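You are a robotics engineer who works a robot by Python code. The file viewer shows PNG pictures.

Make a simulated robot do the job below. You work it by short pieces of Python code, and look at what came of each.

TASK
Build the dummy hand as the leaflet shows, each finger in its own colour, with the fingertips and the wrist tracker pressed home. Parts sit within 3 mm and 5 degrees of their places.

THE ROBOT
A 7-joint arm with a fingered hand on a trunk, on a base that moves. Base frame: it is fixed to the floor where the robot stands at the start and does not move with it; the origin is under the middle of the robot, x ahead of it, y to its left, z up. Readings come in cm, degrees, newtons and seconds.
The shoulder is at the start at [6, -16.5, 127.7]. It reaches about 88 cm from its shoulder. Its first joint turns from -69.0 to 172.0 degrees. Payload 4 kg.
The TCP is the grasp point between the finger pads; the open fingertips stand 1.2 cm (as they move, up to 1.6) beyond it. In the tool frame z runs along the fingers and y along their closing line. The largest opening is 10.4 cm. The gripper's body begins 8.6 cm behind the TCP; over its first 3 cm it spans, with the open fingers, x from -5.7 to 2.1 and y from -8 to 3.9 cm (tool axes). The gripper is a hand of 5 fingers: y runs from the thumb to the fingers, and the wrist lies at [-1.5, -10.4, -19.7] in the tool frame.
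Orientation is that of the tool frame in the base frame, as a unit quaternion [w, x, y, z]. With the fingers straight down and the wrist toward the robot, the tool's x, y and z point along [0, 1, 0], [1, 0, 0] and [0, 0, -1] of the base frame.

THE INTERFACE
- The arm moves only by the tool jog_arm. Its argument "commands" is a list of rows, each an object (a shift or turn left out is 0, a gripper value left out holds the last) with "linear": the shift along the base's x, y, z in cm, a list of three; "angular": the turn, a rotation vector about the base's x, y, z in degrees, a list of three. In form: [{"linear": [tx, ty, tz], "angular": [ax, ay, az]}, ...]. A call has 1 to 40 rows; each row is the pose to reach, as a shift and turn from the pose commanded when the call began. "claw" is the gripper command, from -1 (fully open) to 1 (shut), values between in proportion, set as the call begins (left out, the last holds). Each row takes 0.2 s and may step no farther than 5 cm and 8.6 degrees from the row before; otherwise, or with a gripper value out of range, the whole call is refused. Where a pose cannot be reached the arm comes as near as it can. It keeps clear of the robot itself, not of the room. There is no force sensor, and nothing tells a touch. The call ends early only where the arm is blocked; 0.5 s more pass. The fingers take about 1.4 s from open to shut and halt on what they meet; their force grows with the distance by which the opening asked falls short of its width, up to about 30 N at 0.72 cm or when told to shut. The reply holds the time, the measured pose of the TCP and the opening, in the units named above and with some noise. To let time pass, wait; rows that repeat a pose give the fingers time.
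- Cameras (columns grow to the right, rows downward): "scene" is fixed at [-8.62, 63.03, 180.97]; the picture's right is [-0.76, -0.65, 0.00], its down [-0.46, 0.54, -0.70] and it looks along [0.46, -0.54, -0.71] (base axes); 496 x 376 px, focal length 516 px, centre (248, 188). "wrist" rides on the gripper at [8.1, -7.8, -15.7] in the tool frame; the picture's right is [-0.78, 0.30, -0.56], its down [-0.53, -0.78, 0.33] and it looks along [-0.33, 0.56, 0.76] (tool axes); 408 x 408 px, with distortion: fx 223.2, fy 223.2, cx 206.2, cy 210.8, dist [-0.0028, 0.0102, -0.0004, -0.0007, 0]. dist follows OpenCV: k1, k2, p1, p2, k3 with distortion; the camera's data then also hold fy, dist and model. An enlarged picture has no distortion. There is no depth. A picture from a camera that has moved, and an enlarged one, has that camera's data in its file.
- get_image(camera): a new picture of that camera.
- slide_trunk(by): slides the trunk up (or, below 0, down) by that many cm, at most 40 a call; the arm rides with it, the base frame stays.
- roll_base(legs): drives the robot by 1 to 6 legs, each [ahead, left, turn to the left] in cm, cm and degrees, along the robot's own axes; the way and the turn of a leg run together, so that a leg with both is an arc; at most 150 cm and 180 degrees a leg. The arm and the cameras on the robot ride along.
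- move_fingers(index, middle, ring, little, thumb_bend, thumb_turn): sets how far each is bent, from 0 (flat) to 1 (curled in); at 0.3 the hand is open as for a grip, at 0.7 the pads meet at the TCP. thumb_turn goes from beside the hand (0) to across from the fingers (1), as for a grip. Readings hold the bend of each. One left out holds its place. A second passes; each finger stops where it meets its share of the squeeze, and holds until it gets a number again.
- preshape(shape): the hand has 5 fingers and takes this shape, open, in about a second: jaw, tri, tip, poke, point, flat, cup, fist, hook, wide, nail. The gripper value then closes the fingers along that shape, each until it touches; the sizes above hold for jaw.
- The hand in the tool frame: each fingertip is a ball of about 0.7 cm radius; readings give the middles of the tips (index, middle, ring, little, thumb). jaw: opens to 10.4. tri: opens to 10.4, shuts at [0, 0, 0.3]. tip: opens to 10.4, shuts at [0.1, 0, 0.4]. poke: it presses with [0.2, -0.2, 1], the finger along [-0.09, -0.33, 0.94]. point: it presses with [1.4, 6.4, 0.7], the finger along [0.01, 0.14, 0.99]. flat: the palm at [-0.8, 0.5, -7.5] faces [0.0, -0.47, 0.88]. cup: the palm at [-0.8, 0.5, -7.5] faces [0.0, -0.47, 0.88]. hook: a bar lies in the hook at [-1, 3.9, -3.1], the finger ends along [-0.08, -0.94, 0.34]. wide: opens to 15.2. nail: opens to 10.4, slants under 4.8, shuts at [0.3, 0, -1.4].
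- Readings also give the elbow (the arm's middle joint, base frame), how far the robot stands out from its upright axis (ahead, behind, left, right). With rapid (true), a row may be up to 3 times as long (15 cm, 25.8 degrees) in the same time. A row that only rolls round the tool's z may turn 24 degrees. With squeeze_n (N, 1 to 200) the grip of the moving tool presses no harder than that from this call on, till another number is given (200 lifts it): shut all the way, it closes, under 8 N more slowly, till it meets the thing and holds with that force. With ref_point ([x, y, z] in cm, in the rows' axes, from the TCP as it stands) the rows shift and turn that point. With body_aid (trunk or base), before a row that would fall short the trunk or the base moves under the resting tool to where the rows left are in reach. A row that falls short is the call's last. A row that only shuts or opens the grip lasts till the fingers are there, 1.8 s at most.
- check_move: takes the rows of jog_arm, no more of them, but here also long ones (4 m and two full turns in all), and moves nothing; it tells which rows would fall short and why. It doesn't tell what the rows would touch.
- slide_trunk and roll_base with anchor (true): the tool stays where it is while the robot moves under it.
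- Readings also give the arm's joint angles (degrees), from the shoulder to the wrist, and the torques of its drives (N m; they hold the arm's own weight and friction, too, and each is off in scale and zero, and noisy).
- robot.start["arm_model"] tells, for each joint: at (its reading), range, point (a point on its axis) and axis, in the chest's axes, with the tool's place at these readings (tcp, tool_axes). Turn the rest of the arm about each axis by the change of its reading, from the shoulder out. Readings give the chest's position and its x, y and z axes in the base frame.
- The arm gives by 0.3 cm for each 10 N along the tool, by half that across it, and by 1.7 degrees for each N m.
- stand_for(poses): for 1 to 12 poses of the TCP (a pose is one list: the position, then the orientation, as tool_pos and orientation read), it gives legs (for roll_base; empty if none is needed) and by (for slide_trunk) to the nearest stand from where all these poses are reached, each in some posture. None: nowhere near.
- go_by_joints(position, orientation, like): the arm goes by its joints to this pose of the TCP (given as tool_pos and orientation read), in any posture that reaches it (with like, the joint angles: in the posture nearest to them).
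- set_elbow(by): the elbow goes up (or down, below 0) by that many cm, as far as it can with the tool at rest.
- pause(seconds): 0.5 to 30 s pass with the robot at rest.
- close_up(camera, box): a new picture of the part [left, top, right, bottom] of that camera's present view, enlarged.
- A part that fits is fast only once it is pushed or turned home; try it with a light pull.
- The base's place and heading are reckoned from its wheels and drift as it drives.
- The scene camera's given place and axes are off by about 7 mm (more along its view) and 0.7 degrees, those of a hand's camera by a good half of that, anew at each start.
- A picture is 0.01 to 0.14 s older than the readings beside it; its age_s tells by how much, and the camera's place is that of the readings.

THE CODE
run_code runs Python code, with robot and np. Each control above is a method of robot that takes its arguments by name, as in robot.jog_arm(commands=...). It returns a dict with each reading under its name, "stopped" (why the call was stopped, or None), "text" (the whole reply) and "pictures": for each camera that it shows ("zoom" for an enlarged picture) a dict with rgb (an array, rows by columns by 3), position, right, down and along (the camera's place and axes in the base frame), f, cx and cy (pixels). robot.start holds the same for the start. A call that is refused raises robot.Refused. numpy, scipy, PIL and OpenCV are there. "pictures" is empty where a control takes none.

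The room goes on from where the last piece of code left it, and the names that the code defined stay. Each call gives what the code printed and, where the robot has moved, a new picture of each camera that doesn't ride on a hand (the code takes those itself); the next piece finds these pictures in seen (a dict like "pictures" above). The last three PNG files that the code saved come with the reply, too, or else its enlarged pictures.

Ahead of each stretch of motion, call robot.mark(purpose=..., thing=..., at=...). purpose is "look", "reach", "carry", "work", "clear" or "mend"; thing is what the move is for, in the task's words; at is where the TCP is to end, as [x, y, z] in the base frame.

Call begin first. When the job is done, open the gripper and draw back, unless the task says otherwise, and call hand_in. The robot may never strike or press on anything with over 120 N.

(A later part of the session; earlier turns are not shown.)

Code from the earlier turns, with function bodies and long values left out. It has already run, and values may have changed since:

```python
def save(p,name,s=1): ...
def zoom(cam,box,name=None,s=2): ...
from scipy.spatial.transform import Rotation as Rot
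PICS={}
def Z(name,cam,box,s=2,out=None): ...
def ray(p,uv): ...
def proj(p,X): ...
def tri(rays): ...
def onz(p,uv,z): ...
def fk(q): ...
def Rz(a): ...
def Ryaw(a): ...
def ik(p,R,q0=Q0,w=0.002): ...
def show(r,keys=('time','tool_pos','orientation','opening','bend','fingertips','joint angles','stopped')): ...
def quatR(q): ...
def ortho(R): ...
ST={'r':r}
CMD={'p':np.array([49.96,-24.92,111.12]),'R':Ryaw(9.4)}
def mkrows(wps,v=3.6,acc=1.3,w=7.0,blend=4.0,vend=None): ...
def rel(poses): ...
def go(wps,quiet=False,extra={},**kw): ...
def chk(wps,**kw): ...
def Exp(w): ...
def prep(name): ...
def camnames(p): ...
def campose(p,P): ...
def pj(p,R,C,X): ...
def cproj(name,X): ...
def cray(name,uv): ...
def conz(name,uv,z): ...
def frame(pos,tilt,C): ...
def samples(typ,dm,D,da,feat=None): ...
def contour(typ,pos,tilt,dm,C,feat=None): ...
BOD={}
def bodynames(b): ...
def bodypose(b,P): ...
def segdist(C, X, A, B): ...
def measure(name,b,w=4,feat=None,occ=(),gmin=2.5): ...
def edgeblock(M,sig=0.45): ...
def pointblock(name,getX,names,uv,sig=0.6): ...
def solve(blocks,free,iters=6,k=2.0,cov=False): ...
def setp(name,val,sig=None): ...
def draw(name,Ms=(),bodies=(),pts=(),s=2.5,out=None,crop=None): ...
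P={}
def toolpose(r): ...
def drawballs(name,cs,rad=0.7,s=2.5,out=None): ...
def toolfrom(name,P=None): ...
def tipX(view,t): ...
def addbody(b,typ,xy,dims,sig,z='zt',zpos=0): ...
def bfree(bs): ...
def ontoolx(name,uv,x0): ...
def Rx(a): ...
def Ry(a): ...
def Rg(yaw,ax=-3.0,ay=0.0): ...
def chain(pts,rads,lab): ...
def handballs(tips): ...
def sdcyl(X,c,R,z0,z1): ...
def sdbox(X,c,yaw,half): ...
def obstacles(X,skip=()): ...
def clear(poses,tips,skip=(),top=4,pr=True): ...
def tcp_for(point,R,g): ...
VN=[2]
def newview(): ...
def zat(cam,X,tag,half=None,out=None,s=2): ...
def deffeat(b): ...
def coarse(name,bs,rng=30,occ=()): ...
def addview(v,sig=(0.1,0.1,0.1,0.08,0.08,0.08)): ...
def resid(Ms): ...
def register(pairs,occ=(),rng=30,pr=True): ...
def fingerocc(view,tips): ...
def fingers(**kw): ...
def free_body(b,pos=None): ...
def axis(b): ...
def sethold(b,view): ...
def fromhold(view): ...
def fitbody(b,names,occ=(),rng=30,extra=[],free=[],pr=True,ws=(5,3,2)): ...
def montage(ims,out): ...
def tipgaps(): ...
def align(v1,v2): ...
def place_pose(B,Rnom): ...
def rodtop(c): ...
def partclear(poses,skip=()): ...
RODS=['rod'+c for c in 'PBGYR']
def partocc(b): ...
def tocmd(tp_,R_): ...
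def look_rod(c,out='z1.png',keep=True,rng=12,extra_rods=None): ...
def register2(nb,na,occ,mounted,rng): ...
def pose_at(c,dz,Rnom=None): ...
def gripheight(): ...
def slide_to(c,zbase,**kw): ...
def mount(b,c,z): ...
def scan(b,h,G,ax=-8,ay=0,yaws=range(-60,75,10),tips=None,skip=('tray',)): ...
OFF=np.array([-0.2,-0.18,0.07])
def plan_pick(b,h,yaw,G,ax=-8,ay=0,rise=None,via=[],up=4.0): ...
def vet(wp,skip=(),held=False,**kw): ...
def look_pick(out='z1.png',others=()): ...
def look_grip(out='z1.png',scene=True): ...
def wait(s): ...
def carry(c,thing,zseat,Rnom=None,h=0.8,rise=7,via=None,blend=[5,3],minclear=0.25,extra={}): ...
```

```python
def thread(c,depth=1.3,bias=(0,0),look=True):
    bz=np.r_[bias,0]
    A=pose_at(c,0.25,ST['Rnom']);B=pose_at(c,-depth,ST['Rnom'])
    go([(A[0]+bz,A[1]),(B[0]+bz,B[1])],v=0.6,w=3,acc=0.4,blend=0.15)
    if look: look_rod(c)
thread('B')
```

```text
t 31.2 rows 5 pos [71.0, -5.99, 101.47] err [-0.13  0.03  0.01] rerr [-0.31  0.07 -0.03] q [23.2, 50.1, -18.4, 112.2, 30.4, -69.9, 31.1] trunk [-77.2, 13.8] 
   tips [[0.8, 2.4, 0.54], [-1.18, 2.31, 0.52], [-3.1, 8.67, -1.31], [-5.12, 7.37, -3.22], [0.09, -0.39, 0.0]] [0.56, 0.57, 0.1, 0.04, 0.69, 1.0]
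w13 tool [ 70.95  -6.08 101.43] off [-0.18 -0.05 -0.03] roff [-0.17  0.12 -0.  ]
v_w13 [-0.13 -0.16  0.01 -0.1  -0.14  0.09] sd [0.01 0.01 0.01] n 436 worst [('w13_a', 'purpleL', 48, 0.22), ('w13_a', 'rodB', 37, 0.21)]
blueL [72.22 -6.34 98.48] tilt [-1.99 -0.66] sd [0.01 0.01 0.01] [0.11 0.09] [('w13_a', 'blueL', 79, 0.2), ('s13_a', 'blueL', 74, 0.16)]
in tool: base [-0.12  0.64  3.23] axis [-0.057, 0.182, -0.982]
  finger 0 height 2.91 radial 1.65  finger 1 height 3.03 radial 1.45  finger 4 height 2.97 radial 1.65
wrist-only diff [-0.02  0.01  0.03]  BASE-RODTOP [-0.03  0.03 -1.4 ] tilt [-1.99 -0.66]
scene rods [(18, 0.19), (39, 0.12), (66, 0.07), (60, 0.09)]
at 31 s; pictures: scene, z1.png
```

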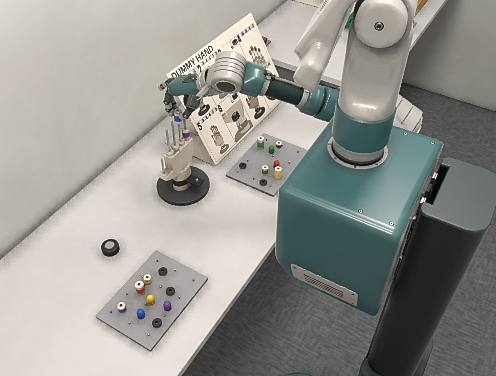

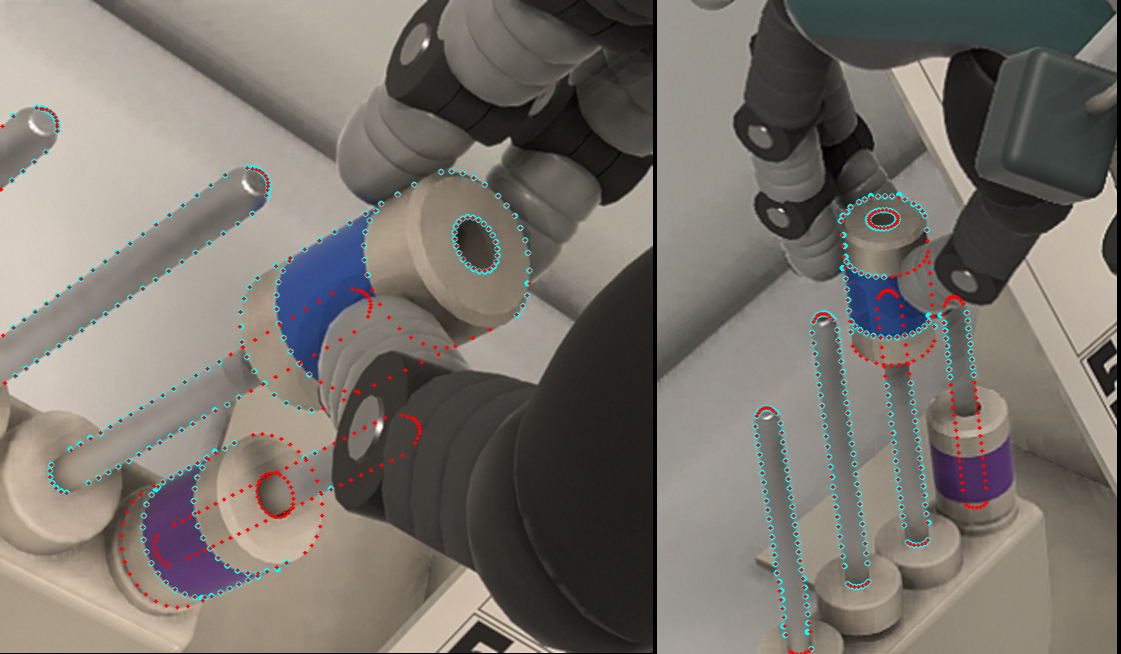

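```python
r=slide_to('B',P['rodB.p'][2]+0.1)
look_rod('B');print('above seat',P['blueL.p'][2]-P['rodB.p'][2])
```

```text
slide [0.14 0.01] -6.114439084863179
t 33.5 rows 9 pos [71.13, -6.12, 95.17] err [-0.14 -0.1  -0.17] rerr [-0.31  0.07 -0.03] q [17.6, 47.5, -19.8, 107.6, 25.0, -61.7, 31.3] trunk [-77.2, 13.8] 
   tips [[0.8, 2.4, 0.54], [-1.18, 2.31, 0.52], [-3.1, 8.67, -1.31], [-5.12, 7.37, -3.22], [0.09, -0.39, 0.0]] [0.56, 0.57, 0.1, 0.04, 0.69, 1.0]
w14 tool [71.05 -5.98 95.08] off [-0.22  0.03 -0.26] roff [-0.09  0.07 -0.08]
v_w14 [ 0.03 -0.28  0.26 -0.15  0.03 -0.01] sd [0.02 0.01 0.01] n 305 worst [('w14_a', 'rodB', 17, 0.48), ('w14_b', 'rodB', 31, 0.27)]
blueL [72.29 -6.39 92.39] tilt [-0.71 -0.1 ] sd [0.01 0.01 0.01] [0.12 0.1 ] [('w14_a', 'blueL', 65, 0.25), ('s14_a', 'blueL', 57, 0.18)]
in tool: base [-0.09  0.53  3.15] axis [-0.05, 0.203, -0.978]
  finger 0 height 2.89 radial 1.67  finger 1 height 2.99 radial 1.53  finger 4 height 2.89 radial 1.57
wrist-only diff [ 0.02 -0.01 -0.03]  BASE-RODTOP [ 0.03 -0.03 -7.48] tilt [-0.71 -0.1 ]
scene rods [(16, 0.09), (31, 0.17), (66, 0.16), (64, 0.08), (15, 0.12)]
above seat 0.1321203695970894
at 33 s; pictures: scene, z1.png
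```

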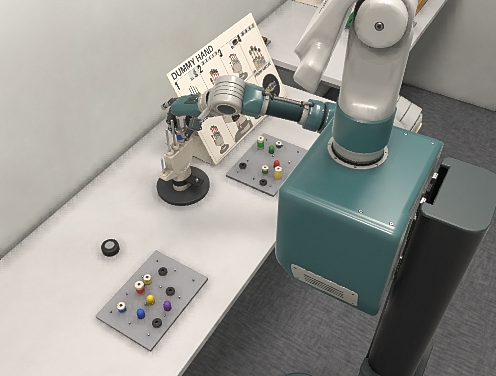

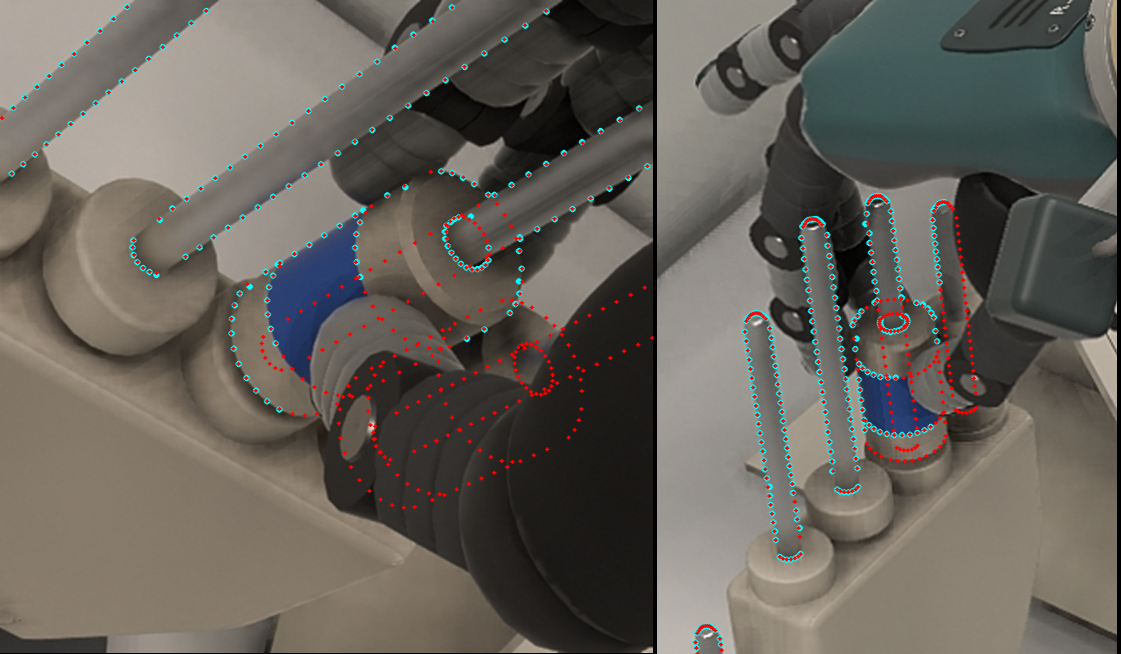

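```python
OFF=np.array([-0.2,-0.2,0.04])
def newview():
    VN[0]+=1;v='w%d'%VN[0]
    r=robot.get_image(camera='wrist');PICS[v+'_full']=dict(r['pictures']['wrist'],cam='wrist',view=v);ST['view']=v
    a,Rt=toolfrom(v+'_full')
    setp('v_'+v,np.r_[0.7*(CMD['p']+OFF-a),0,0,0],(0.12,0.12,0.12,0.1,0.1,0.1))
    return v
def samepose(v,old):
    a0,R0_=toolfrom(old+'_full',P);a1,R1_=toolfrom(v+'_full')
    P['v_'+v]=np.r_[0,0,0,Rot.from_matrix(R0_@R1_.T).as_rotvec(degrees=True)]
    P['v_'+v][:3]=a0-toolfrom(v+'_full',P)[0]
def truecmd():
    a,Rt=toolfrom(ST['view']+'_full',P);return a-CMD['p']
def look_rod(c,out='z1.png',rng=16):
    b=ST['hold'][0];v=newview()
    fromhold(v);ctr=(P[b+'.p']+axis(b)*P[BOD[b]['dims']][1]/2)
    na=zat('wrist',ctr+[0,0,-1.0],'a',half=45);nb=zat('wrist',rodtop('G')+[0,1,-5],'b',half=90);ns=zat('scene',(ctr+rodtop(c))/2+[0,0,-1],'a')
    occ=fingerocc(v,ST['r']['fingertips']);mounted=[m for m in BOD if BOD[m].get('on')]
    o2=occ+partocc(b)
    Mr=register2(nb,na,o2,mounted,rng)
    fromhold(v);fitbody(b,[na],occ,pr=False);p1=P[b+'.p'].copy()
    Ms=fitbody(b,[na,ns],occ,rng=0);sethold(b,v);tipgaps()
    print('wrist-only diff',p1-P[b+'.p'],'true-cmd',truecmd(),' BASE-RODTOP',P[b+'.p']-rodtop(c),'tilt',P[b+'.t'])
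    Msr=[measure(ns,r_,w=2,occ=o2+[o for m in mounted for o in partocc(m)]) for r_ in RODS];print('scene rods',[x[2:] for x in resid(Msr)])
    if out: montage([draw(na,Ms+Mr,s=1.6),draw(ns,Ms+Msr,s=1.74,crop=(200,0,660,654))],out)
def look_pick(out='z1.png',others=()):
    pk=ST['pick'];b=pk['b'];v=newview()
    n=zat('wrist',pk['X']-[0,0,0.5],'a',half=45)
    Ms=register([(n,[b]+list(others))],occ=fingerocc(v,ST['r']['fingertips']))
    a,Rt=toolfrom(n,P);pk['err']=Rt.T@(pk['X']-a)-pk['G'];print('part in tool',Rt.T@(pk['X']-a),'wanted',pk['G'],'true-cmd',a-CMD['p'])
    if out: draw(n,Ms,out=out,s=1.5)
def look_grip(out='z1.png'):
    pk=ST['pick'];b=pk['b'];old=ST['view'];v=newview();samepose(v,old)
    t=np.array(ST['r']['fingertips']);pos,_=bodypose(b,P)
    free_body(b)
    n=zat('wrist',pk['X']-[0,0,0.5],'a',half=45);occ=fingerocc(v,t)
    Ms=fitbody(b,[n],occ,rng=50);print('moved',P[b+'.p']-pos);sethold(b,v);tipgaps()
    if out: draw(n,Ms,out=out,s=1.5)
robot.mark(purpose='clear',thing='long blue finger segment',at=[float(x) for x in CMD['p']+[0,0,9]])
r=fingers(index=0.54,middle=0.54,thumb_bend=0.58)
mount('blueL','B',P['rodB.p'][2])
G=np.array([-0.2,0.8,0.3])
scan('greenL',3.2,G,ax=-10,yaws=range(-50,50,10))
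```

```text
t 34.7 open 3.15 tips [[0.61, 2.94, 0.65], [-1.04, 2.81, 0.53], [-3.1, 8.67, -1.31], [-5.12, 7.37, -3.22], [0.27, -1.72, 0.25]] [0.52, 0.53, 0.1, 0.04, 0.63, 1.0] None
-50 [('peg', (1.93, 'thumb')), ('greenT', (2.15, 'thumb')), ('purpleS', (3.68, 'middle'))]
-40 [('greenT', (1.71, 'thumb')), ('peg', (2.05, 'thumb')), ('purpleS', (4.04, 'middle'))]
-30 [('greenT', (1.24, 'thumb')), ('peg', (2.2, 'thumb')), ('redT', (4.28, 'thumb'))]
-20 [('greenT', (0.76, 'thumb')), ('peg', (2.35, 'thumb')), ('purpleS', (4.09, 'thumb'))]
-10 [('greenT', (0.31, 'thumb')), ('peg', (2.52, 'thumb')), ('leaflet', (3.28, 'ring'))]
0 [('greenT', (-0.07, 'thumb')), ('peg', (2.53, 'index')), ('leaflet', (2.63, 'ring'))]
10 [('greenT', (-0.26, 'thumb')), ('leaflet', (2.17, 'ring')), ('peg', (2.4, 'index'))]
20 [('greenT', (-0.31, 'thumb')), ('leaflet', (1.91, 'ring')), ('purpleS', (2.24, 'thumb'))]
30 [('greenT', (-0.23, 'thumb')), ('purpleS', (1.86, 'thumb')), ('leaflet', (1.86, 'ring'))]
40 [('greenT', (0.03, 'thumb')), ('purpleS', (1.61, 'thumb')), ('leaflet', (2.03, 'ring'))]
at 35 s; pictures: scene
```

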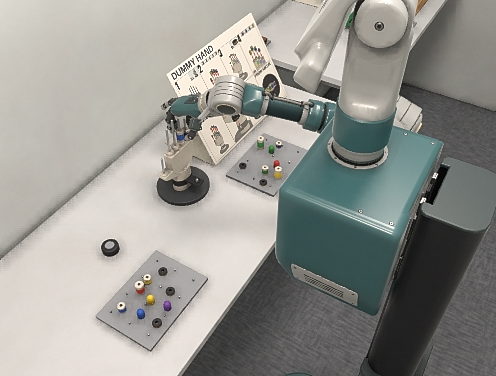

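```python
def vet(wp,skip=(),held=False,tips=None,**kw):
    poses=mkrows(wp,**kw);ps=[(CMD['p'],CMD['R'])]+poses
    fine=[]
    for (p1,R1),(p2,R2) in zip(ps[:-1],ps[1:]):
        fine+=[((p1+p2)/2+OFF,ortho(R1+R2)),(p2+OFF,R2)]
    L=clear(fine,ST['r']['fingertips'] if tips is None else tips,skip=skip,top=5)
    if held: partclear(fine)
    t=robot.check_move(commands=rel(poses))['text'].split('\n')[0];print(len(poses),t)
    return L[0][1][0],t.startswith('every row')
def opentips(th=-2.4):
    t=np.array(ST['r']['fingertips']);t[4,1]=min(t[4,1],th);return t
def reach(thing,wp,sq=8,minclear=0.2,skip=(),tips=None,look=True,**kw):
    kw=dict(dict(blend=[3]+[4]*(len(wp)-2),vend=(1.5,1.0)),**kw)
    m,ok=vet(wp,tips=opentips() if tips is None else tips,skip=skip,**kw)
    assert m>minclear and ok
    robot.mark(purpose='reach',thing=thing,at=[float(x) for x in ST['pick']['tp']])
    go(wp,extra={'squeeze_n':sq},**kw)
    if look: look_pick()
G=np.array([-0.2,0.85,0.3])
wp=plan_pick('greenL',3.2,-35,G,ax=-10,rise=[0,0,9],up=7)
reach('long green finger segment',wp)
```

```text
clear [('blueL', (0.15, 'middle')), ('greenL', (0.45, 'middle')), ('rodG', (0.54, 'index')), ('rodB', (0.72, 'middle')), ('purpleL', (1.03, 'middle'))]
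16 every row is in reach
Traceback (most recent call last):
  File "code39", line 22, in <module>
    reach('long green finger segment',wp)
    ~~~~~^^^^^^^^^^^^^^^^^^^^^^^^^^^^^^^^
  File "code39", line 16, in reach
    assert m>minclear and ok
           ^^^^^^^^^^^^^^^^^
AssertionError
at 35 s; pictures: scene
```

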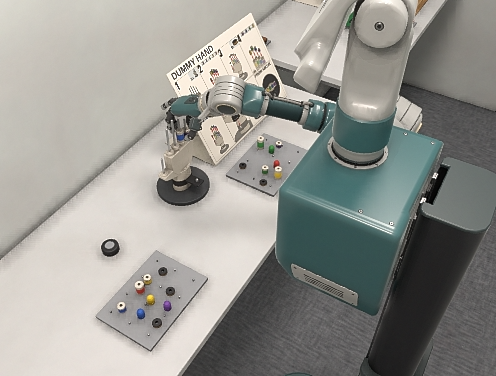

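```python
def leave(dz=9,du=0.3):
    c0=CMD['p'].copy();u=CMD['R'][:,1]*[1,1,0]
    return [(c0+du*u+[0,0,0.5],None),(c0+du*u+[0,0,dz],None)]
wp=leave(9)+plan_pick('greenL',3.2,-35,G,ax=-10,up=7)
reach('long green finger segment',wp,blend=[0.3,3,4],minclear=0.1)
```

```text
clear [('blueL', (0.28, 'middle')), ('greenL', (0.45, 'middle')), ('rodG', (0.63, 'index')), ('rodB', (0.81, 'middle')), ('purpleL', (1.09, 'middle'))]
16 every row is in reach
t 38.4 rows 16 pos [64.39, -30.24, 80.2] err [-0.08 -0.02 -0.21] rerr [ 0.03  0.03 -0.12] q [-6.9, 43.8, 1.2, 89.2, 4.6, -52.5, 59.0] trunk [-77.2, 13.8] 
   tips [[0.6, 2.75, 0.37], [-1.1, 2.79, 0.42], [-3.1, 8.67, -1.31], [-4.93, 7.06, -2.95], [0.16, -2.42, 0.28]] [0.54, 0.54, 0.1, 0.1, 0.53, 1.0]
v_w15 [-0.12 -0.13  0.12  0.07  0.05 -0.  ] sd [0.03 0.03 0.02] [('w15_a', 'greenL', 87, 0.28)]
part in tool [-0.29  0.89  0.29] wanted [-0.2   0.85  0.3 ] true-cmd [-0.18 -0.1   0.02]
at 38 s; pictures: scene, z1.png
```

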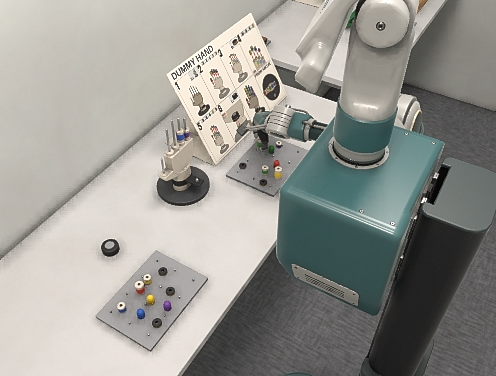

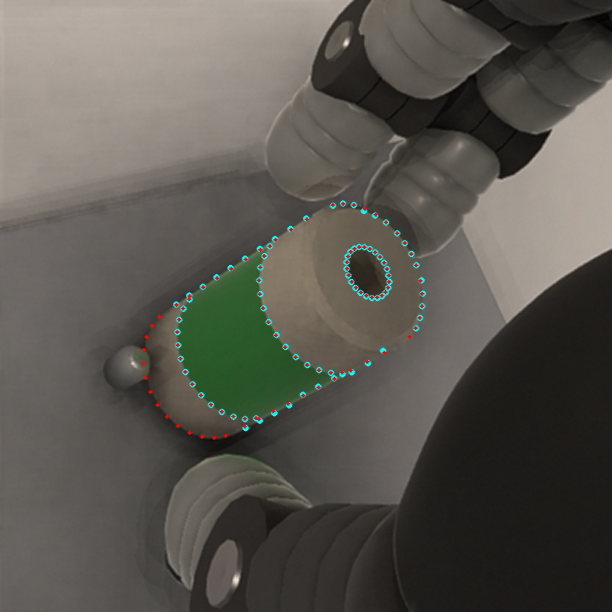

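```python
r=fingers(index=0.7,middle=0.7,thumb_bend=0.7)
look_grip()
```

```text
t 39.6 open 1.48 tips [[0.73, 2.23, 0.57], [-1.25, 2.14, 0.62], [-3.1, 8.67, -1.31], [-4.93, 7.06, -2.95], [0.04, -0.62, 0.21]] [0.57, 0.57, 0.1, 0.1, 0.69, 1.0] None
greenL [ 64.85 -30.98  77.14] tilt [ 0.84 -2.08] sd [0.01 0.01 0.02] [0.09 0.15] [('w16_a', 'greenL', 77, 0.24)]
moved [-0.04  0.12  0.04]
in tool: base [-0.21  0.25  3.39] axis [-0.024, 0.205, -0.978]
  finger 0 height 3.14 radial 1.7  finger 1 height 3.12 radial 1.61  finger 4 height 2.92 radial 1.53
at 40 s; pictures: scene, z1.png
```

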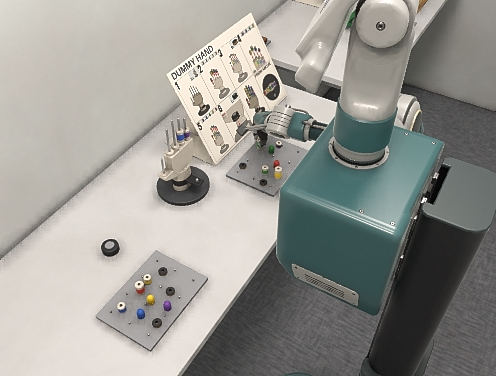

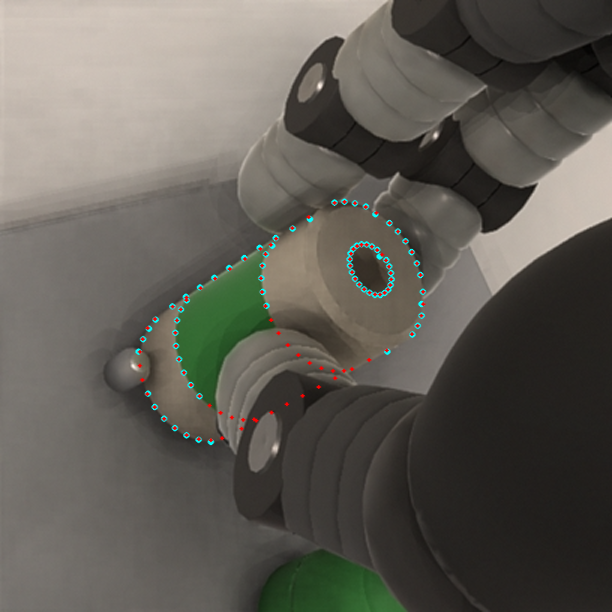

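```python
def carry(c,thing,zseat,Rnom=None,h=0.7,rise=7,via=None,minclear=0.25,extra={},look=True):
    Rnom=Ryaw(8) if Rnom is None else Rnom;b=ST['hold'][0];ST['Rnom']=Rnom
    tp,Rp=place_pose(rodtop(c)+[0,0,h],Rnom);c0=CMD['p'].copy()
    d=(c0-tp)[:2];d=d/np.linalg.norm(d)
    top=max(tp[2]+2.5,place_pose(np.r_[0,0,ST.get('ztop',100.8)+1.5],Rnom)[0][2] if c!='P' and c0[1]<tp[1] else 0)
    if via is None: via=[(np.r_[tp[:2]+d*6-OFF[:2],top-0.5],Rp)]
    wp=[(c0+[0,0,rise],None)]+via+[(np.r_[(tp-OFF)[:2],top],Rp),(tp-OFF,Rp)]
    print('tool tilt',Rot.from_matrix(Ryaw(8).T@Rp).as_rotvec(degrees=True))
    kw=dict(blend=[5]+[4]*len(via)+[1.3],vend=(1.2,0.7))
    m,ok=vet(wp,skip=(b,'tray'),held=True,**kw)
    seat=place_pose(np.r_[P['rod'+c+'.p'][:2],zseat],Rnom);print('at seat:',end='');clear([seat],ST['r']['fingertips'],skip=(b,),top=5)
    assert m>minclear and ok
    robot.mark(purpose='carry',thing=thing,at=[float(x) for x in seat[0]])
    go(wp,extra=extra,**kw)
    if look: look_rod(c,rng=20)
carry('G','long green finger segment',P['rodG.p'][2])
```

```text
tool tilt [-11.85  -1.37   0.  ]
clear [('greenT', (1.58, 'thumb')), ('peg', (2.27, 'thumb')), ('rodG', (3.11, 'thumb')), ('purpleS', (3.77, 'middle')), ('rodB', (4.29, 'middle'))]
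part clear [('peg', 0.2), ('rodG', 0.3), ('greenT', 1.85)]
16 every row is in reach
at seat:clear [('blueL', (0.21, 'middle')), ('rodG', (0.52, 'thumb')), ('rodB', (0.92, 'middle')), ('rodY', (0.95, 'index')), ('knuckle', (2.24, 'thumb'))]
t 43.3 rows 16 pos [71.05, -3.68, 104.79] err [-0.11 -0.03  0.11] rerr [ 0.13  0.16 -0.08] q [30.0, 49.1, -20.8, 113.5, 33.2, -76.0, 32.8] trunk [-77.2, 13.8] 
   tips [[0.72, 2.22, 0.7], [-1.17, 2.23, 0.68], [-3.1, 8.67, -1.31], [-4.93, 7.06, -2.95], [-0.06, -0.49, 0.13]] [0.55, 0.56, 0.1, 0.1, 0.71, 1.0]
v_w17 [ 0.09 -0.22  0.07  0.    0.01  0.02] sd [0.02 0.01 0.01] n 450 worst [('w17_b', 'purpleL', 28, 0.58), ('w17_a', 'blueL', 47, 0.5)]
greenL [ 71.76  -4.08 101.52] tilt [ 4.76 -0.76] sd [0.01 0.01 0.01] [0.11 0.09] [('w17_a', 'greenL', 77, 0.21), ('s17_a', 'greenL', 72, 0.21)]
in tool: base [-0.17  0.16  3.37] axis [-0.044, 0.281, -0.959]
  finger 0 height 3.1 radial 1.6  finger 1 height 3.2 radial 1.5  finger 4 height 2.92 radial 1.56
wrist-only diff [ 0.02 -0.01 -0.03] true-cmd [-0.26 -0.32  0.1 ]  BASE-RODTOP [-0.16 -0.08  0.75] tilt [ 4.76 -0.76]
scene rods [(28, 0.14), (31, 0.11), (53, 0.13), (57, 0.11)]
at 43 s; pictures: scene, z1.png
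```

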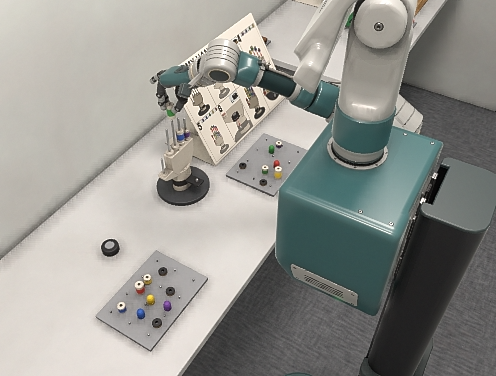

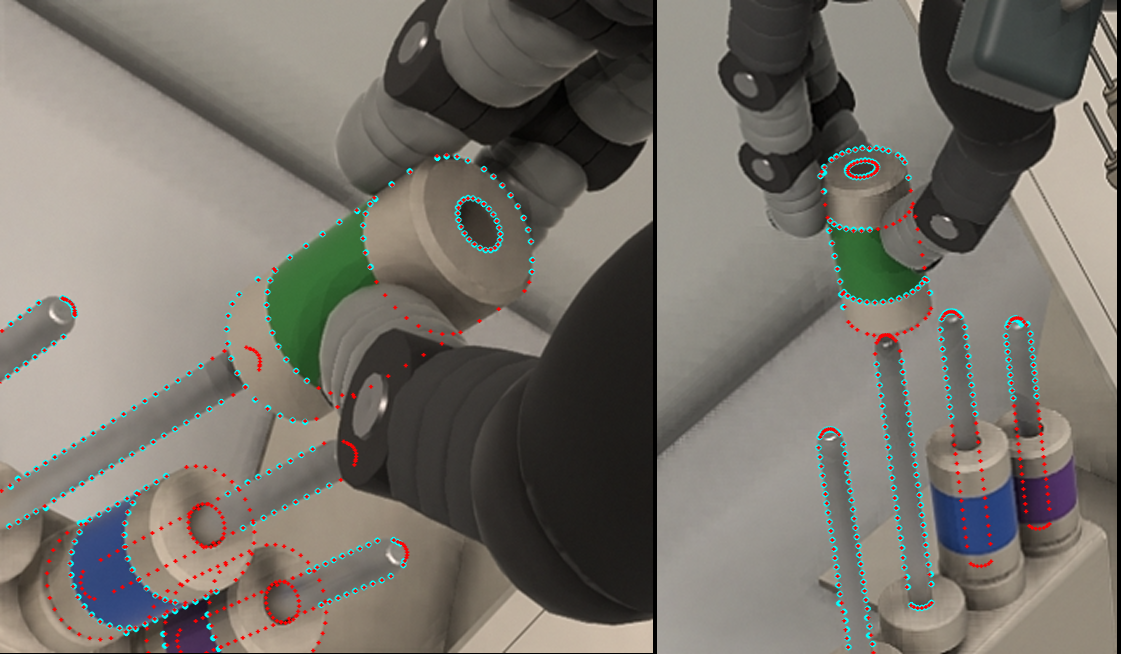

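```python
def seatclear(c,z):
    b=ST['hold'][0];seat=place_pose(np.r_[P['rod'+c+'.p'][:2],z],ST['Rnom']);return clear([seat],ST['r']['fingertips'],skip=(b,),top=5)
for dz in (0.1,0.5,1.0): seatclear('G',P['rodG.p'][2]+dz)
thread('G',bias=(0.0,-0.03))
```

```text
clear [('rodG', (0.14, 'middle')), ('blueL', (0.25, 'middle')), ('rodY', (0.85, 'index')), ('rodB', (0.96, 'middle')), ('knuckle', (2.33, 'thumb'))]
clear [('blueL', (0.33, 'middle')), ('rodG', (0.33, 'middle')), ('rodY', (0.85, 'index')), ('rodB', (0.96, 'middle')), ('knuckle', (2.73, 'thumb'))]
clear [('rodG', (0.51, 'middle')), ('blueL', (0.61, 'middle')), ('rodY', (0.85, 'index')), ('rodB', (0.96, 'middle')), ('purpleL', (3.03, 'middle'))]
t 44.9 rows 6 pos [70.87, -3.53, 102.65] err [-0.18  0.03  0.1 ] rerr [ 0.08  0.1  -0.14] q [23.9, 49.1, -20.6, 115.3, 25.9, -69.2, 35.0] trunk [-77.2, 13.8] 
   tips [[0.72, 2.22, 0.7], [-1.17, 2.23, 0.68], [-3.1, 8.67, -1.31], [-4.93, 7.06, -2.95], [-0.06, -0.49, 0.13]] [0.55, 0.56, 0.1, 0.1, 0.71, 1.0]
v_w18 [ 0.06 -0.15  0.02  0.04 -0.01 -0.11] sd [0.02 0.01 0.01] n 407 worst [('w18_b', 'purpleL', 30, 0.65), ('w18_a', 'blueL', 48, 0.62)]
greenL [72.01 -4.05 99.33] tilt [ 0.75 -0.58] sd [0.01 0.01 0.01] [0.12 0.09] [('w18_a', 'greenL', 74, 0.28), ('s18_a', 'greenL', 66, 0.27)]
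in tool: base [-0.19  0.18  3.47] axis [-0.057, 0.294, -0.954]
  finger 0 height 3.19 radial 1.57  finger 1 height 3.32 radial 1.39  finger 4 height 2.98 radial 1.65
wrist-only diff [-0.05  0.02  0.07] true-cmd [-0.23 -0.31  0.05]  BASE-RODTOP [ 0.09 -0.05 -1.43] tilt [ 0.75 -0.58]
scene rods [(29, 0.13), (15, 0.12), (41, 0.11), (66, 0.08)]
at 45 s; pictures: scene, z1.png
```

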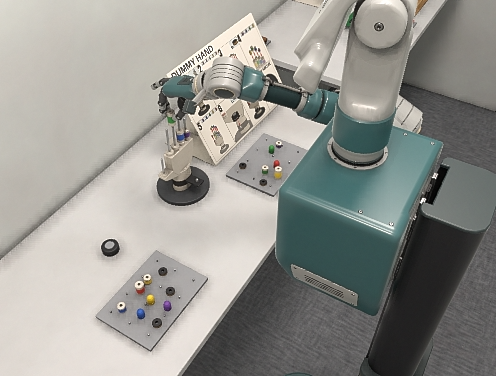

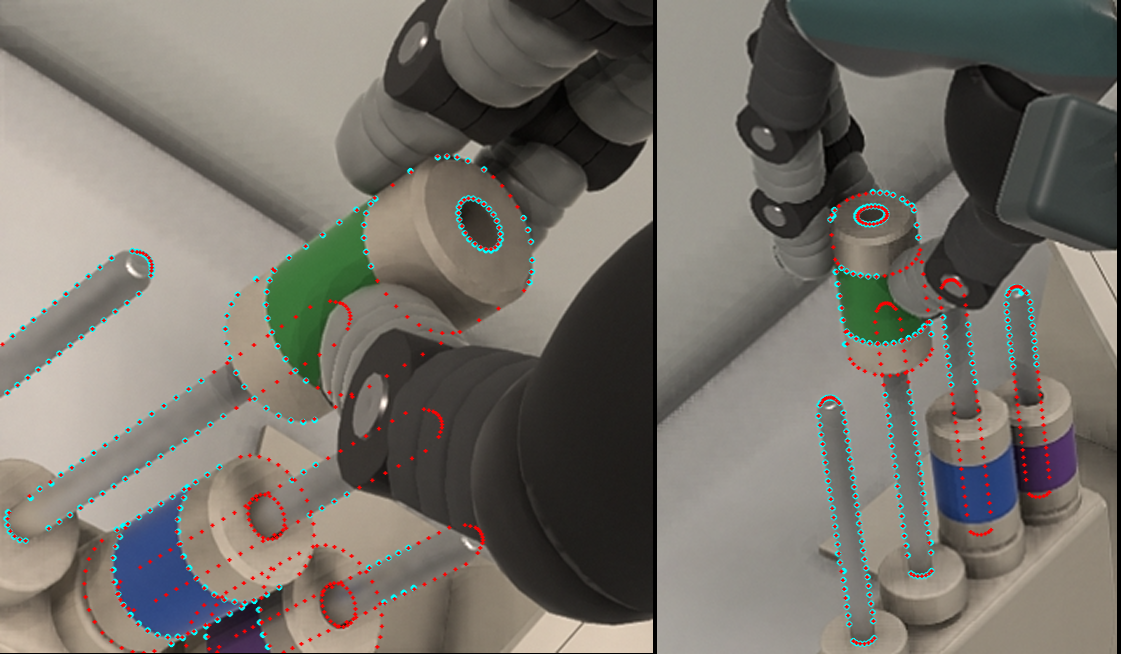

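```python
def mount(b,c,z):
    BOD[b]['on']=c;BOD[b]['z']=None;setp(b+'.p',[*P['rod'+c+'.p'][:2],z],[0.04,0.04,0.02]);setp(b+'.t',[0,0],0.2)
for b,c in (('purpleL','P'),('blueL','B')): mount(b,c,P['rod'+c+'.p'][2])
def register2(nb,na,occ,mounted,rng):
    vn='v_'+prep(nb)['view'];mo=[o for m in mounted for o in partocc(m)]
    d=coarse(nb,RODS+mounted,rng,occ);P[vn]=P[vn]-np.r_[d,0,0,0]
    for w in (4,2.5,2):
        Ms=[measure(n,r_,w=w,occ=occ+mo) for n in (nb,na) for r_ in RODS]
        Ms+=[measure(n,m,w=w,feat=('sil','b0','b1') if BOD[m]['typ']!='tip' else ('sil','top'),occ=occ+[o for m2 in mounted if BOD[m2]['on']!=BOD[m]['on'] for o in partocc(m2)]) for n in (nb,na) for m in mounted]
        Ms=[M for M in Ms if (M['wt']>0).sum()>3]
        sd=solve([edgeblock(M) for M in Ms],[vn]+[m+'.p' for m in mounted],iters=3)
    rs=resid(Ms);print(vn,P[vn],'sd',sd[vn][:3],'n',sum(x[2] for x in rs),'worst',sorted(rs,key=lambda x:-x[3]*(x[2]>8))[:2])
    return Ms
look_rod('G',out=None)
print(P['purpleL.p']-P['rodP.p'],P['blueL.p']-P['rodB.p'])
r=slide_to('G',P['rodG.p'][2]+0.45)
look_rod('G');print('above seat',P['greenL.p'][2]-P['rodG.p'][2])
```

```text
v_w19 [ 0.03 -0.13  0.04 -0.01 -0.04 -0.1 ] sd [0.03 0.01 0.01] n 406 worst [('w19_a', 'blueL', 48, 0.21), ('w19_a', 'rodP', 9, 0.2)]
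greenL [72.01 -4.05 99.34] tilt [ 0.8  -0.57] sd [0.01 0.01 0.01] [0.12 0.09] [('w19_a', 'greenL', 74, 0.29), ('s19_a', 'greenL', 66, 0.23)]
in tool: base [-0.19  0.19  3.49] axis [-0.057, 0.295, -0.954]
  finger 0 height 3.21 radial 1.57  finger 1 height 3.34 radial 1.36  finger 4 height 3.0 radial 1.67
wrist-only diff [-0.07  0.03  0.09] true-cmd [-0.24 -0.3   0.08]  BASE-RODTOP [ 0.09 -0.05 -1.43] tilt [ 0.8  -0.57]
scene rods [(29, 0.15), (15, 0.12), (41, 0.12), (66, 0.09)]
[-0.02  0.01 -0.01] [ 0.   -0.01  0.03]
slide [-0.13  0.08] -6.229489686357951
t 47.0 rows 9 pos [70.76, -3.55, 96.28] err [-0.15 -0.07 -0.04] rerr [ 0.08  0.1  -0.14] q [17.4, 46.7, -21.9, 111.4, 19.5, -61.1, 36.1] trunk [-77.2, 13.8] 
   tips [[0.72, 2.22, 0.7], [-1.21, 2.34, 0.68], [-3.1, 8.67, -1.31], [-4.93, 7.06, -2.95], [-0.06, -0.49, 0.13]] [0.56, 0.56, 0.1, 0.1, 0.71, 1.0]
v_w20 [ 0.03 -0.12  0.09 -0.04  0.09 -0.08] sd [0.03 0.02 0.01] n 234 worst [('w20_a', 'rodG', 13, 0.22), ('w20_b', 'rodG', 27, 0.18)]
greenL [71.85 -3.93 93.23] tilt [-0.38 -0.1 ] sd [0.01 0.01 0.01] [0.11 0.09] [('w20_a', 'greenL', 70, 0.27), ('s20_a', 'greenL', 64, 0.31)]
in tool: base [-0.19  0.18  3.39] axis [-0.046, 0.275, -0.96]
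  finger 0 height 3.1 radial 1.61  finger 1 height 3.24 radial 1.59  finger 4 height 2.93 radial 1.57
wrist-only diff [-0.01  0.    0.01] true-cmd [-0.23 -0.27  0.1 ]  BASE-RODTOP [-0.07  0.07 -7.54] tilt [-0.38 -0.1 ]
scene rods [(14, 0.08), (28, 0.19), (66, 0.14), (22, 0.07)]
above seat 0.5686296386956542
at 47 s; pictures: scene, z1.png
```

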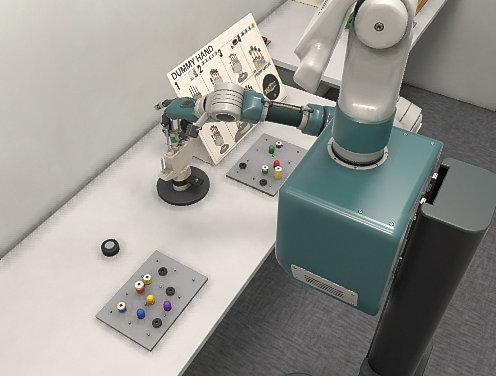

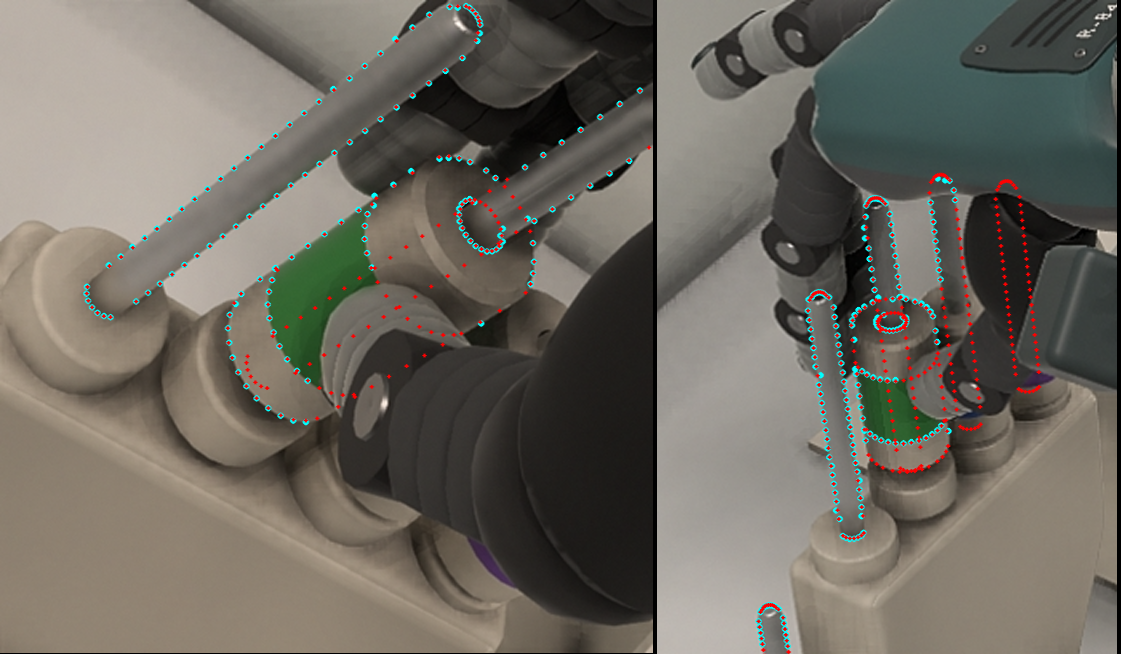

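```python
def release(thing,c,z,**kw):
    robot.mark(purpose='clear',thing=thing,at=[float(x) for x in CMD['p']+[0,0,8]])
    fingers(**dict(dict(index=0.54,middle=0.54,thumb_bend=0.58),**kw));mount(ST['hold'][0],c,z)
release('long green finger segment','G',P['rodG.p'][2])
scan('yellowL',2.8,G,ax=-10,yaws=range(-50,50,10),tips=opentips())
```

```text
t 48.3 open 3.71 tips [[0.58, 2.77, 0.55], [-1.07, 2.89, 0.55], [-3.1, 8.67, -1.31], [-4.93, 7.06, -2.95], [0.06, -2.4, 0.24]] [0.52, 0.53, 0.1, 0.1, 0.52, 1.0] None
-50 [('redT', (0.71, 'index')), ('greenS', (1.28, 'index')), ('peg', (1.71, 'middle'))]
-40 [('redT', (0.56, 'middle')), ('greenS', (0.97, 'index')), ('peg', (1.74, 'middle'))]
-30 [('redT', (0.44, 'middle')), ('greenS', (0.71, 'index')), ('peg', (1.79, 'middle'))]
-20 [('redT', (0.46, 'middle')), ('greenS', (0.53, 'index')), ('peg', (1.88, 'middle'))]
-10 [('greenS', (0.47, 'index')), ('redT', (0.61, 'middle')), ('peg', (2.0, 'middle'))]
0 [('greenS', (0.5, 'index')), ('redT', (0.87, 'middle')), ('peg', (2.13, 'middle'))]
10 [('greenS', (0.63, 'index')), ('redT', (1.18, 'middle')), ('peg', (2.28, 'middle'))]
20 [('greenS', (0.5, 'middle')), ('redT', (1.54, 'middle')), ('ringB', (2.17, 'index'))]
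30 [('greenS', (0.37, 'middle')), ('redT', (1.92, 'middle')), ('ringB', (2.02, 'index'))]
40 [('greenS', (0.36, 'middle')), ('ringB', (1.93, 'index')), ('redT', (2.3, 'middle'))]
at 48 s; pictures: scene
```

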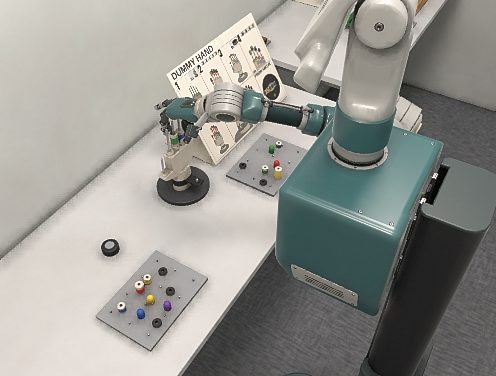

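```python
OFF=np.array([-0.2,-0.18,0.05])
wp=leave(8)+plan_pick('yellowL',2.85,10,G,ax=-10,up=7)
reach('long yellow finger segment',wp,blend=[0.3,3,4],minclear=0.1)
assert np.abs(ST['pick']['err'][:2]).max()<0.25
r=fingers(index=0.7,middle=0.7,thumb_bend=0.69)
look_grip('z2.png')
zat('scene',rodtop('B')+[0,0,-3],'b',out='z1.png',s=1.5);
```

```text
clear [('greenL', (0.36, 'middle')), ('yellowL', (0.38, 'index')), ('greenS', (0.66, 'index')), ('rodG', (0.67, 'middle')), ('redT', (1.19, 'middle'))]
16 every row is in reach
t 52.6 rows 16 pos [52.21, -24.01, 80.01] err [-0.2   0.02 -0.04] rerr [0.01 0.14 0.02] q [-45.0, 59.9, 10.4, 103.1, 37.3, -15.0, 23.2] trunk [-77.2, 13.8] 
   tips [[0.62, 2.73, 0.42], [-1.05, 2.78, 0.45], [-3.1, 8.67, -1.31], [-4.93, 7.06, -2.95], [0.06, -2.4, 0.24]] [0.54, 0.54, 0.1, 0.1, 0.56, 1.0]
v_w21 [ 0.04 -0.01  0.24  0.04 -0.    0.01] sd [0.03 0.03 0.02] [('w21_a', 'yellowL', 88, 0.16)]
part in tool [-0.29  0.8   0.37] wanted [-0.2   0.85  0.3 ] true-cmd [-0.18 -0.09  0.13]
t 53.9 open 1.53 tips [[0.69, 2.26, 0.65], [-1.18, 1.99, 0.65], [-3.1, 8.67, -1.31], [-4.93, 7.06, -2.95], [0.12, -0.77, 0.21]] [0.57, 0.58, 0.1, 0.1, 0.69, 1.0] None
yellowL [ 53.16 -24.13  77.11] tilt [0.55 0.16] sd [0.01 0.01 0.02] [0.13 0.1 ] [('w22_a', 'yellowL', 78, 0.1)]
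moved [0.03 0.12 0.01]
in tool: base [-0.18  0.37  3.19] axis [0.001, 0.18, -0.984]
  finger 0 height 2.83 radial 1.65  finger 1 height 2.78 radial 1.52  finger 4 height 2.72 radial 1.68
at 54 s; pictures: scene, z2.png, z1.png
```

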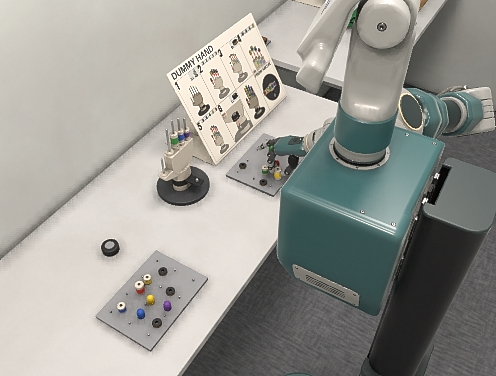

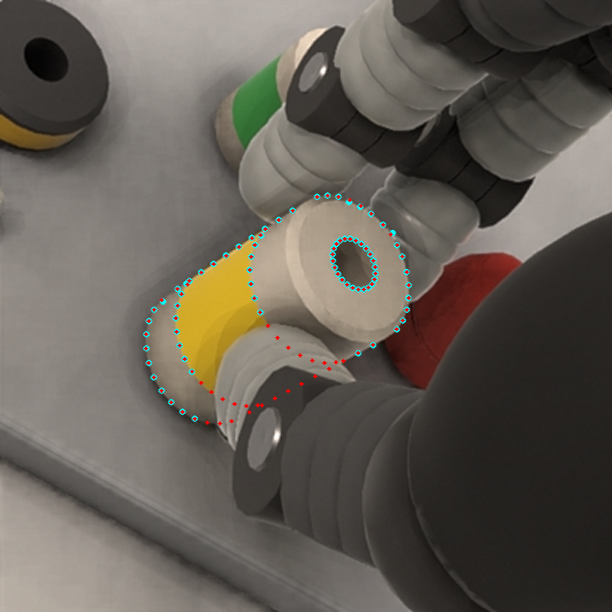

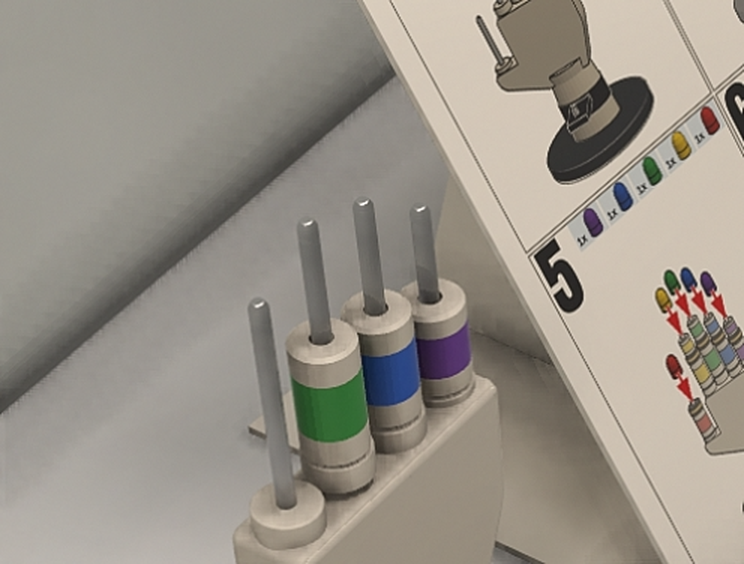

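```python
def scanseat(c,z,yaws=(-8,0,8,16,24,32),top=3):
    b=ST['hold'][0]
    for y in yaws:
        L=clear([place_pose(np.r_[P['rod'+c+'.p'][:2],z+dz],Ryaw(y)) for dz in (0,1,2,3)],ST['r']['fingertips'],skip=(b,),pr=False);print(y,L[:top])
scanseat('Y',P['rodY.p'][2]+0.1)
```

```text
-8 [('greenL', (-0.32, 'middle')), ('rodG', (0.37, 'middle')), ('rodY', (0.53, 'middle'))]
0 [('greenL', (-0.12, 'middle')), ('rodY', (0.53, 'middle')), ('rodG', (0.58, 'middle'))]
8 [('greenL', (0.1, 'middle')), ('rodY', (0.53, 'middle')), ('rodG', (0.79, 'middle'))]
16 [('greenL', (0.31, 'middle')), ('rodY', (0.53, 'middle')), ('rodG', (1.01, 'middle'))]
24 [('greenL', (0.52, 'middle')), ('rodY', (0.53, 'middle')), ('rodG', (1.21, 'middle'))]
32 [('rodY', (0.53, 'middle')), ('greenL', (0.72, 'middle')), ('rodG', (1.42, 'middle'))]
at 54 s; pictures: none, as the robot has not moved
```

```python
carry('Y','long yellow finger segment',P['rodY.p'][2],Rnom=Ryaw(22))
```

```text
tool tilt [-10.32   1.31 -13.96]
clear [('greenS', (1.16, 'index')), ('redT', (1.31, 'middle')), ('peg', (1.98, 'middle')), ('rodG', (2.26, 'middle')), ('ringB', (2.52, 'index'))]
part clear [('peg', 0.28), ('rodY', 0.3), ('rodG', 1.09)]
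16 every row is in reach
at seat:clear [('greenL', (0.46, 'middle')), ('rodY', (0.53, 'middle')), ('rodG', (1.11, 'ring')), ('knuckle', (1.91, 'middle')), ('rodB', (2.25, 'little'))]
t 58.2 rows 16 pos [70.74, -1.67, 103.25] err [-0.11 -0.02 -0.05] rerr [ 0.08  0.14 -0.13] q [-55.9, 122.7, 32.6, 109.6, 43.8, -25.1, 72.7] trunk [-77.2, 13.8] 
   tips [[0.7, 2.17, 0.59], [-1.19, 1.87, 0.66], [-3.1, 8.67, -1.31], [-4.93, 7.06, -2.95], [-0.05, -0.75, 0.1]] [0.57, 0.59, 0.1, 0.1, 0.68, 1.0]
v_w23 [-0.03 -0.24 -0.02  0.02 -0.05 -0.15] sd [0.03 0.02 0.03] n 368 worst [('w23_a', 'greenL', 48, 0.3), ('w23_b', 'greenL', 48, 0.13)]
yellowL [ 71.43  -1.81 100.27] tilt [3.33 0.54] sd [0.01 0.   0.01] [0.11 0.08] [('w23_a', 'yellowL', 72, 0.15), ('s23_a', 'yellowL', 70, 0.25)]
in tool: base [-0.21  0.18  3.15] axis [-0.008, 0.236, -0.972]
  finger 0 height 2.95 radial 1.62  finger 1 height 2.83 radial 1.42  finger 4 height 2.75 radial 1.64
wrist-only diff [ 0.02 -0.   -0.03] true-cmd [-0.19 -0.26  0.04]  BASE-RODTOP [-0.16 -0.17  0.69] tilt [3.33 0.54]
scene rods [(23, 0.16), (18, 0.05), (17, 0.08), (53, 0.12), (6, 0.19)]
at 58 s; pictures: scene, z1.png
```

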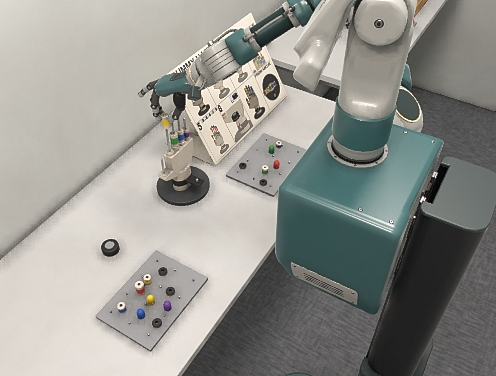

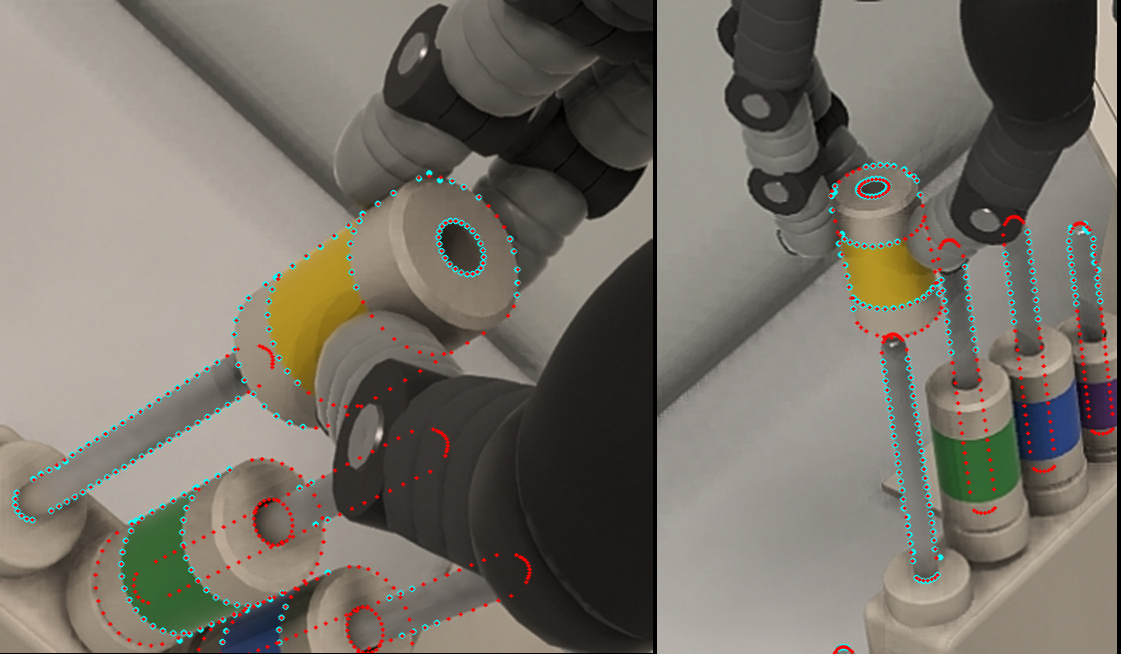

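```python
seatclear('Y',P['rodY.p'][2]+0.1)
thread('Y')
```

```text
clear [('greenL', (0.41, 'middle')), ('rodY', (0.43, 'middle')), ('rodG', (1.03, 'ring')), ('knuckle', (2.03, 'middle')), ('rodB', (2.24, 'little'))]
t 59.6 rows 5 pos [70.74, -1.32, 101.28] err [-0.09  0.19  0.02] rerr [0.06 0.16 0.03] q [-60.4, 121.7, 33.8, 110.4, 28.1, -25.4, 84.5] trunk [-77.2, 13.8] 
   tips [[0.7, 2.17, 0.59], [-1.19, 1.87, 0.66], [-3.1, 8.67, -1.31], [-4.93, 7.06, -2.95], [-0.05, -0.75, 0.1]] [0.57, 0.59, 0.1, 0.1, 0.68, 1.0]
v_w24 [-0.08 -0.24  0.04  0.02  0.02 -0.07] sd [0.03 0.02 0.03] n 313 worst [('w24_a', 'greenL', 45, 0.16), ('w24_b', 'blueL', 35, 0.14)]
yellowL [71.59 -1.6  98.29] tilt [-0.15  0.93] sd [0.01 0.   0.01] [0.1  0.08] [('w24_a', 'yellowL', 74, 0.14), ('s24_a', 'yellowL', 70, 0.19)]
in tool: base [-0.24  0.17  3.14] axis [0.006, 0.238, -0.971]
  finger 0 height 2.96 radial 1.63  finger 1 height 2.81 radial 1.44  finger 4 height 2.73 radial 1.62
wrist-only diff [ 0.03 -0.   -0.04] true-cmd [-0.18 -0.18  0.04]  BASE-RODTOP [ 0.    0.04 -1.29] tilt [-0.15  0.93]
scene rods [(13, 0.34), (2, 0.34), (14, 0.18), (39, 0.17), (22, 0.15)]
at 60 s; pictures: scene, z1.png
```

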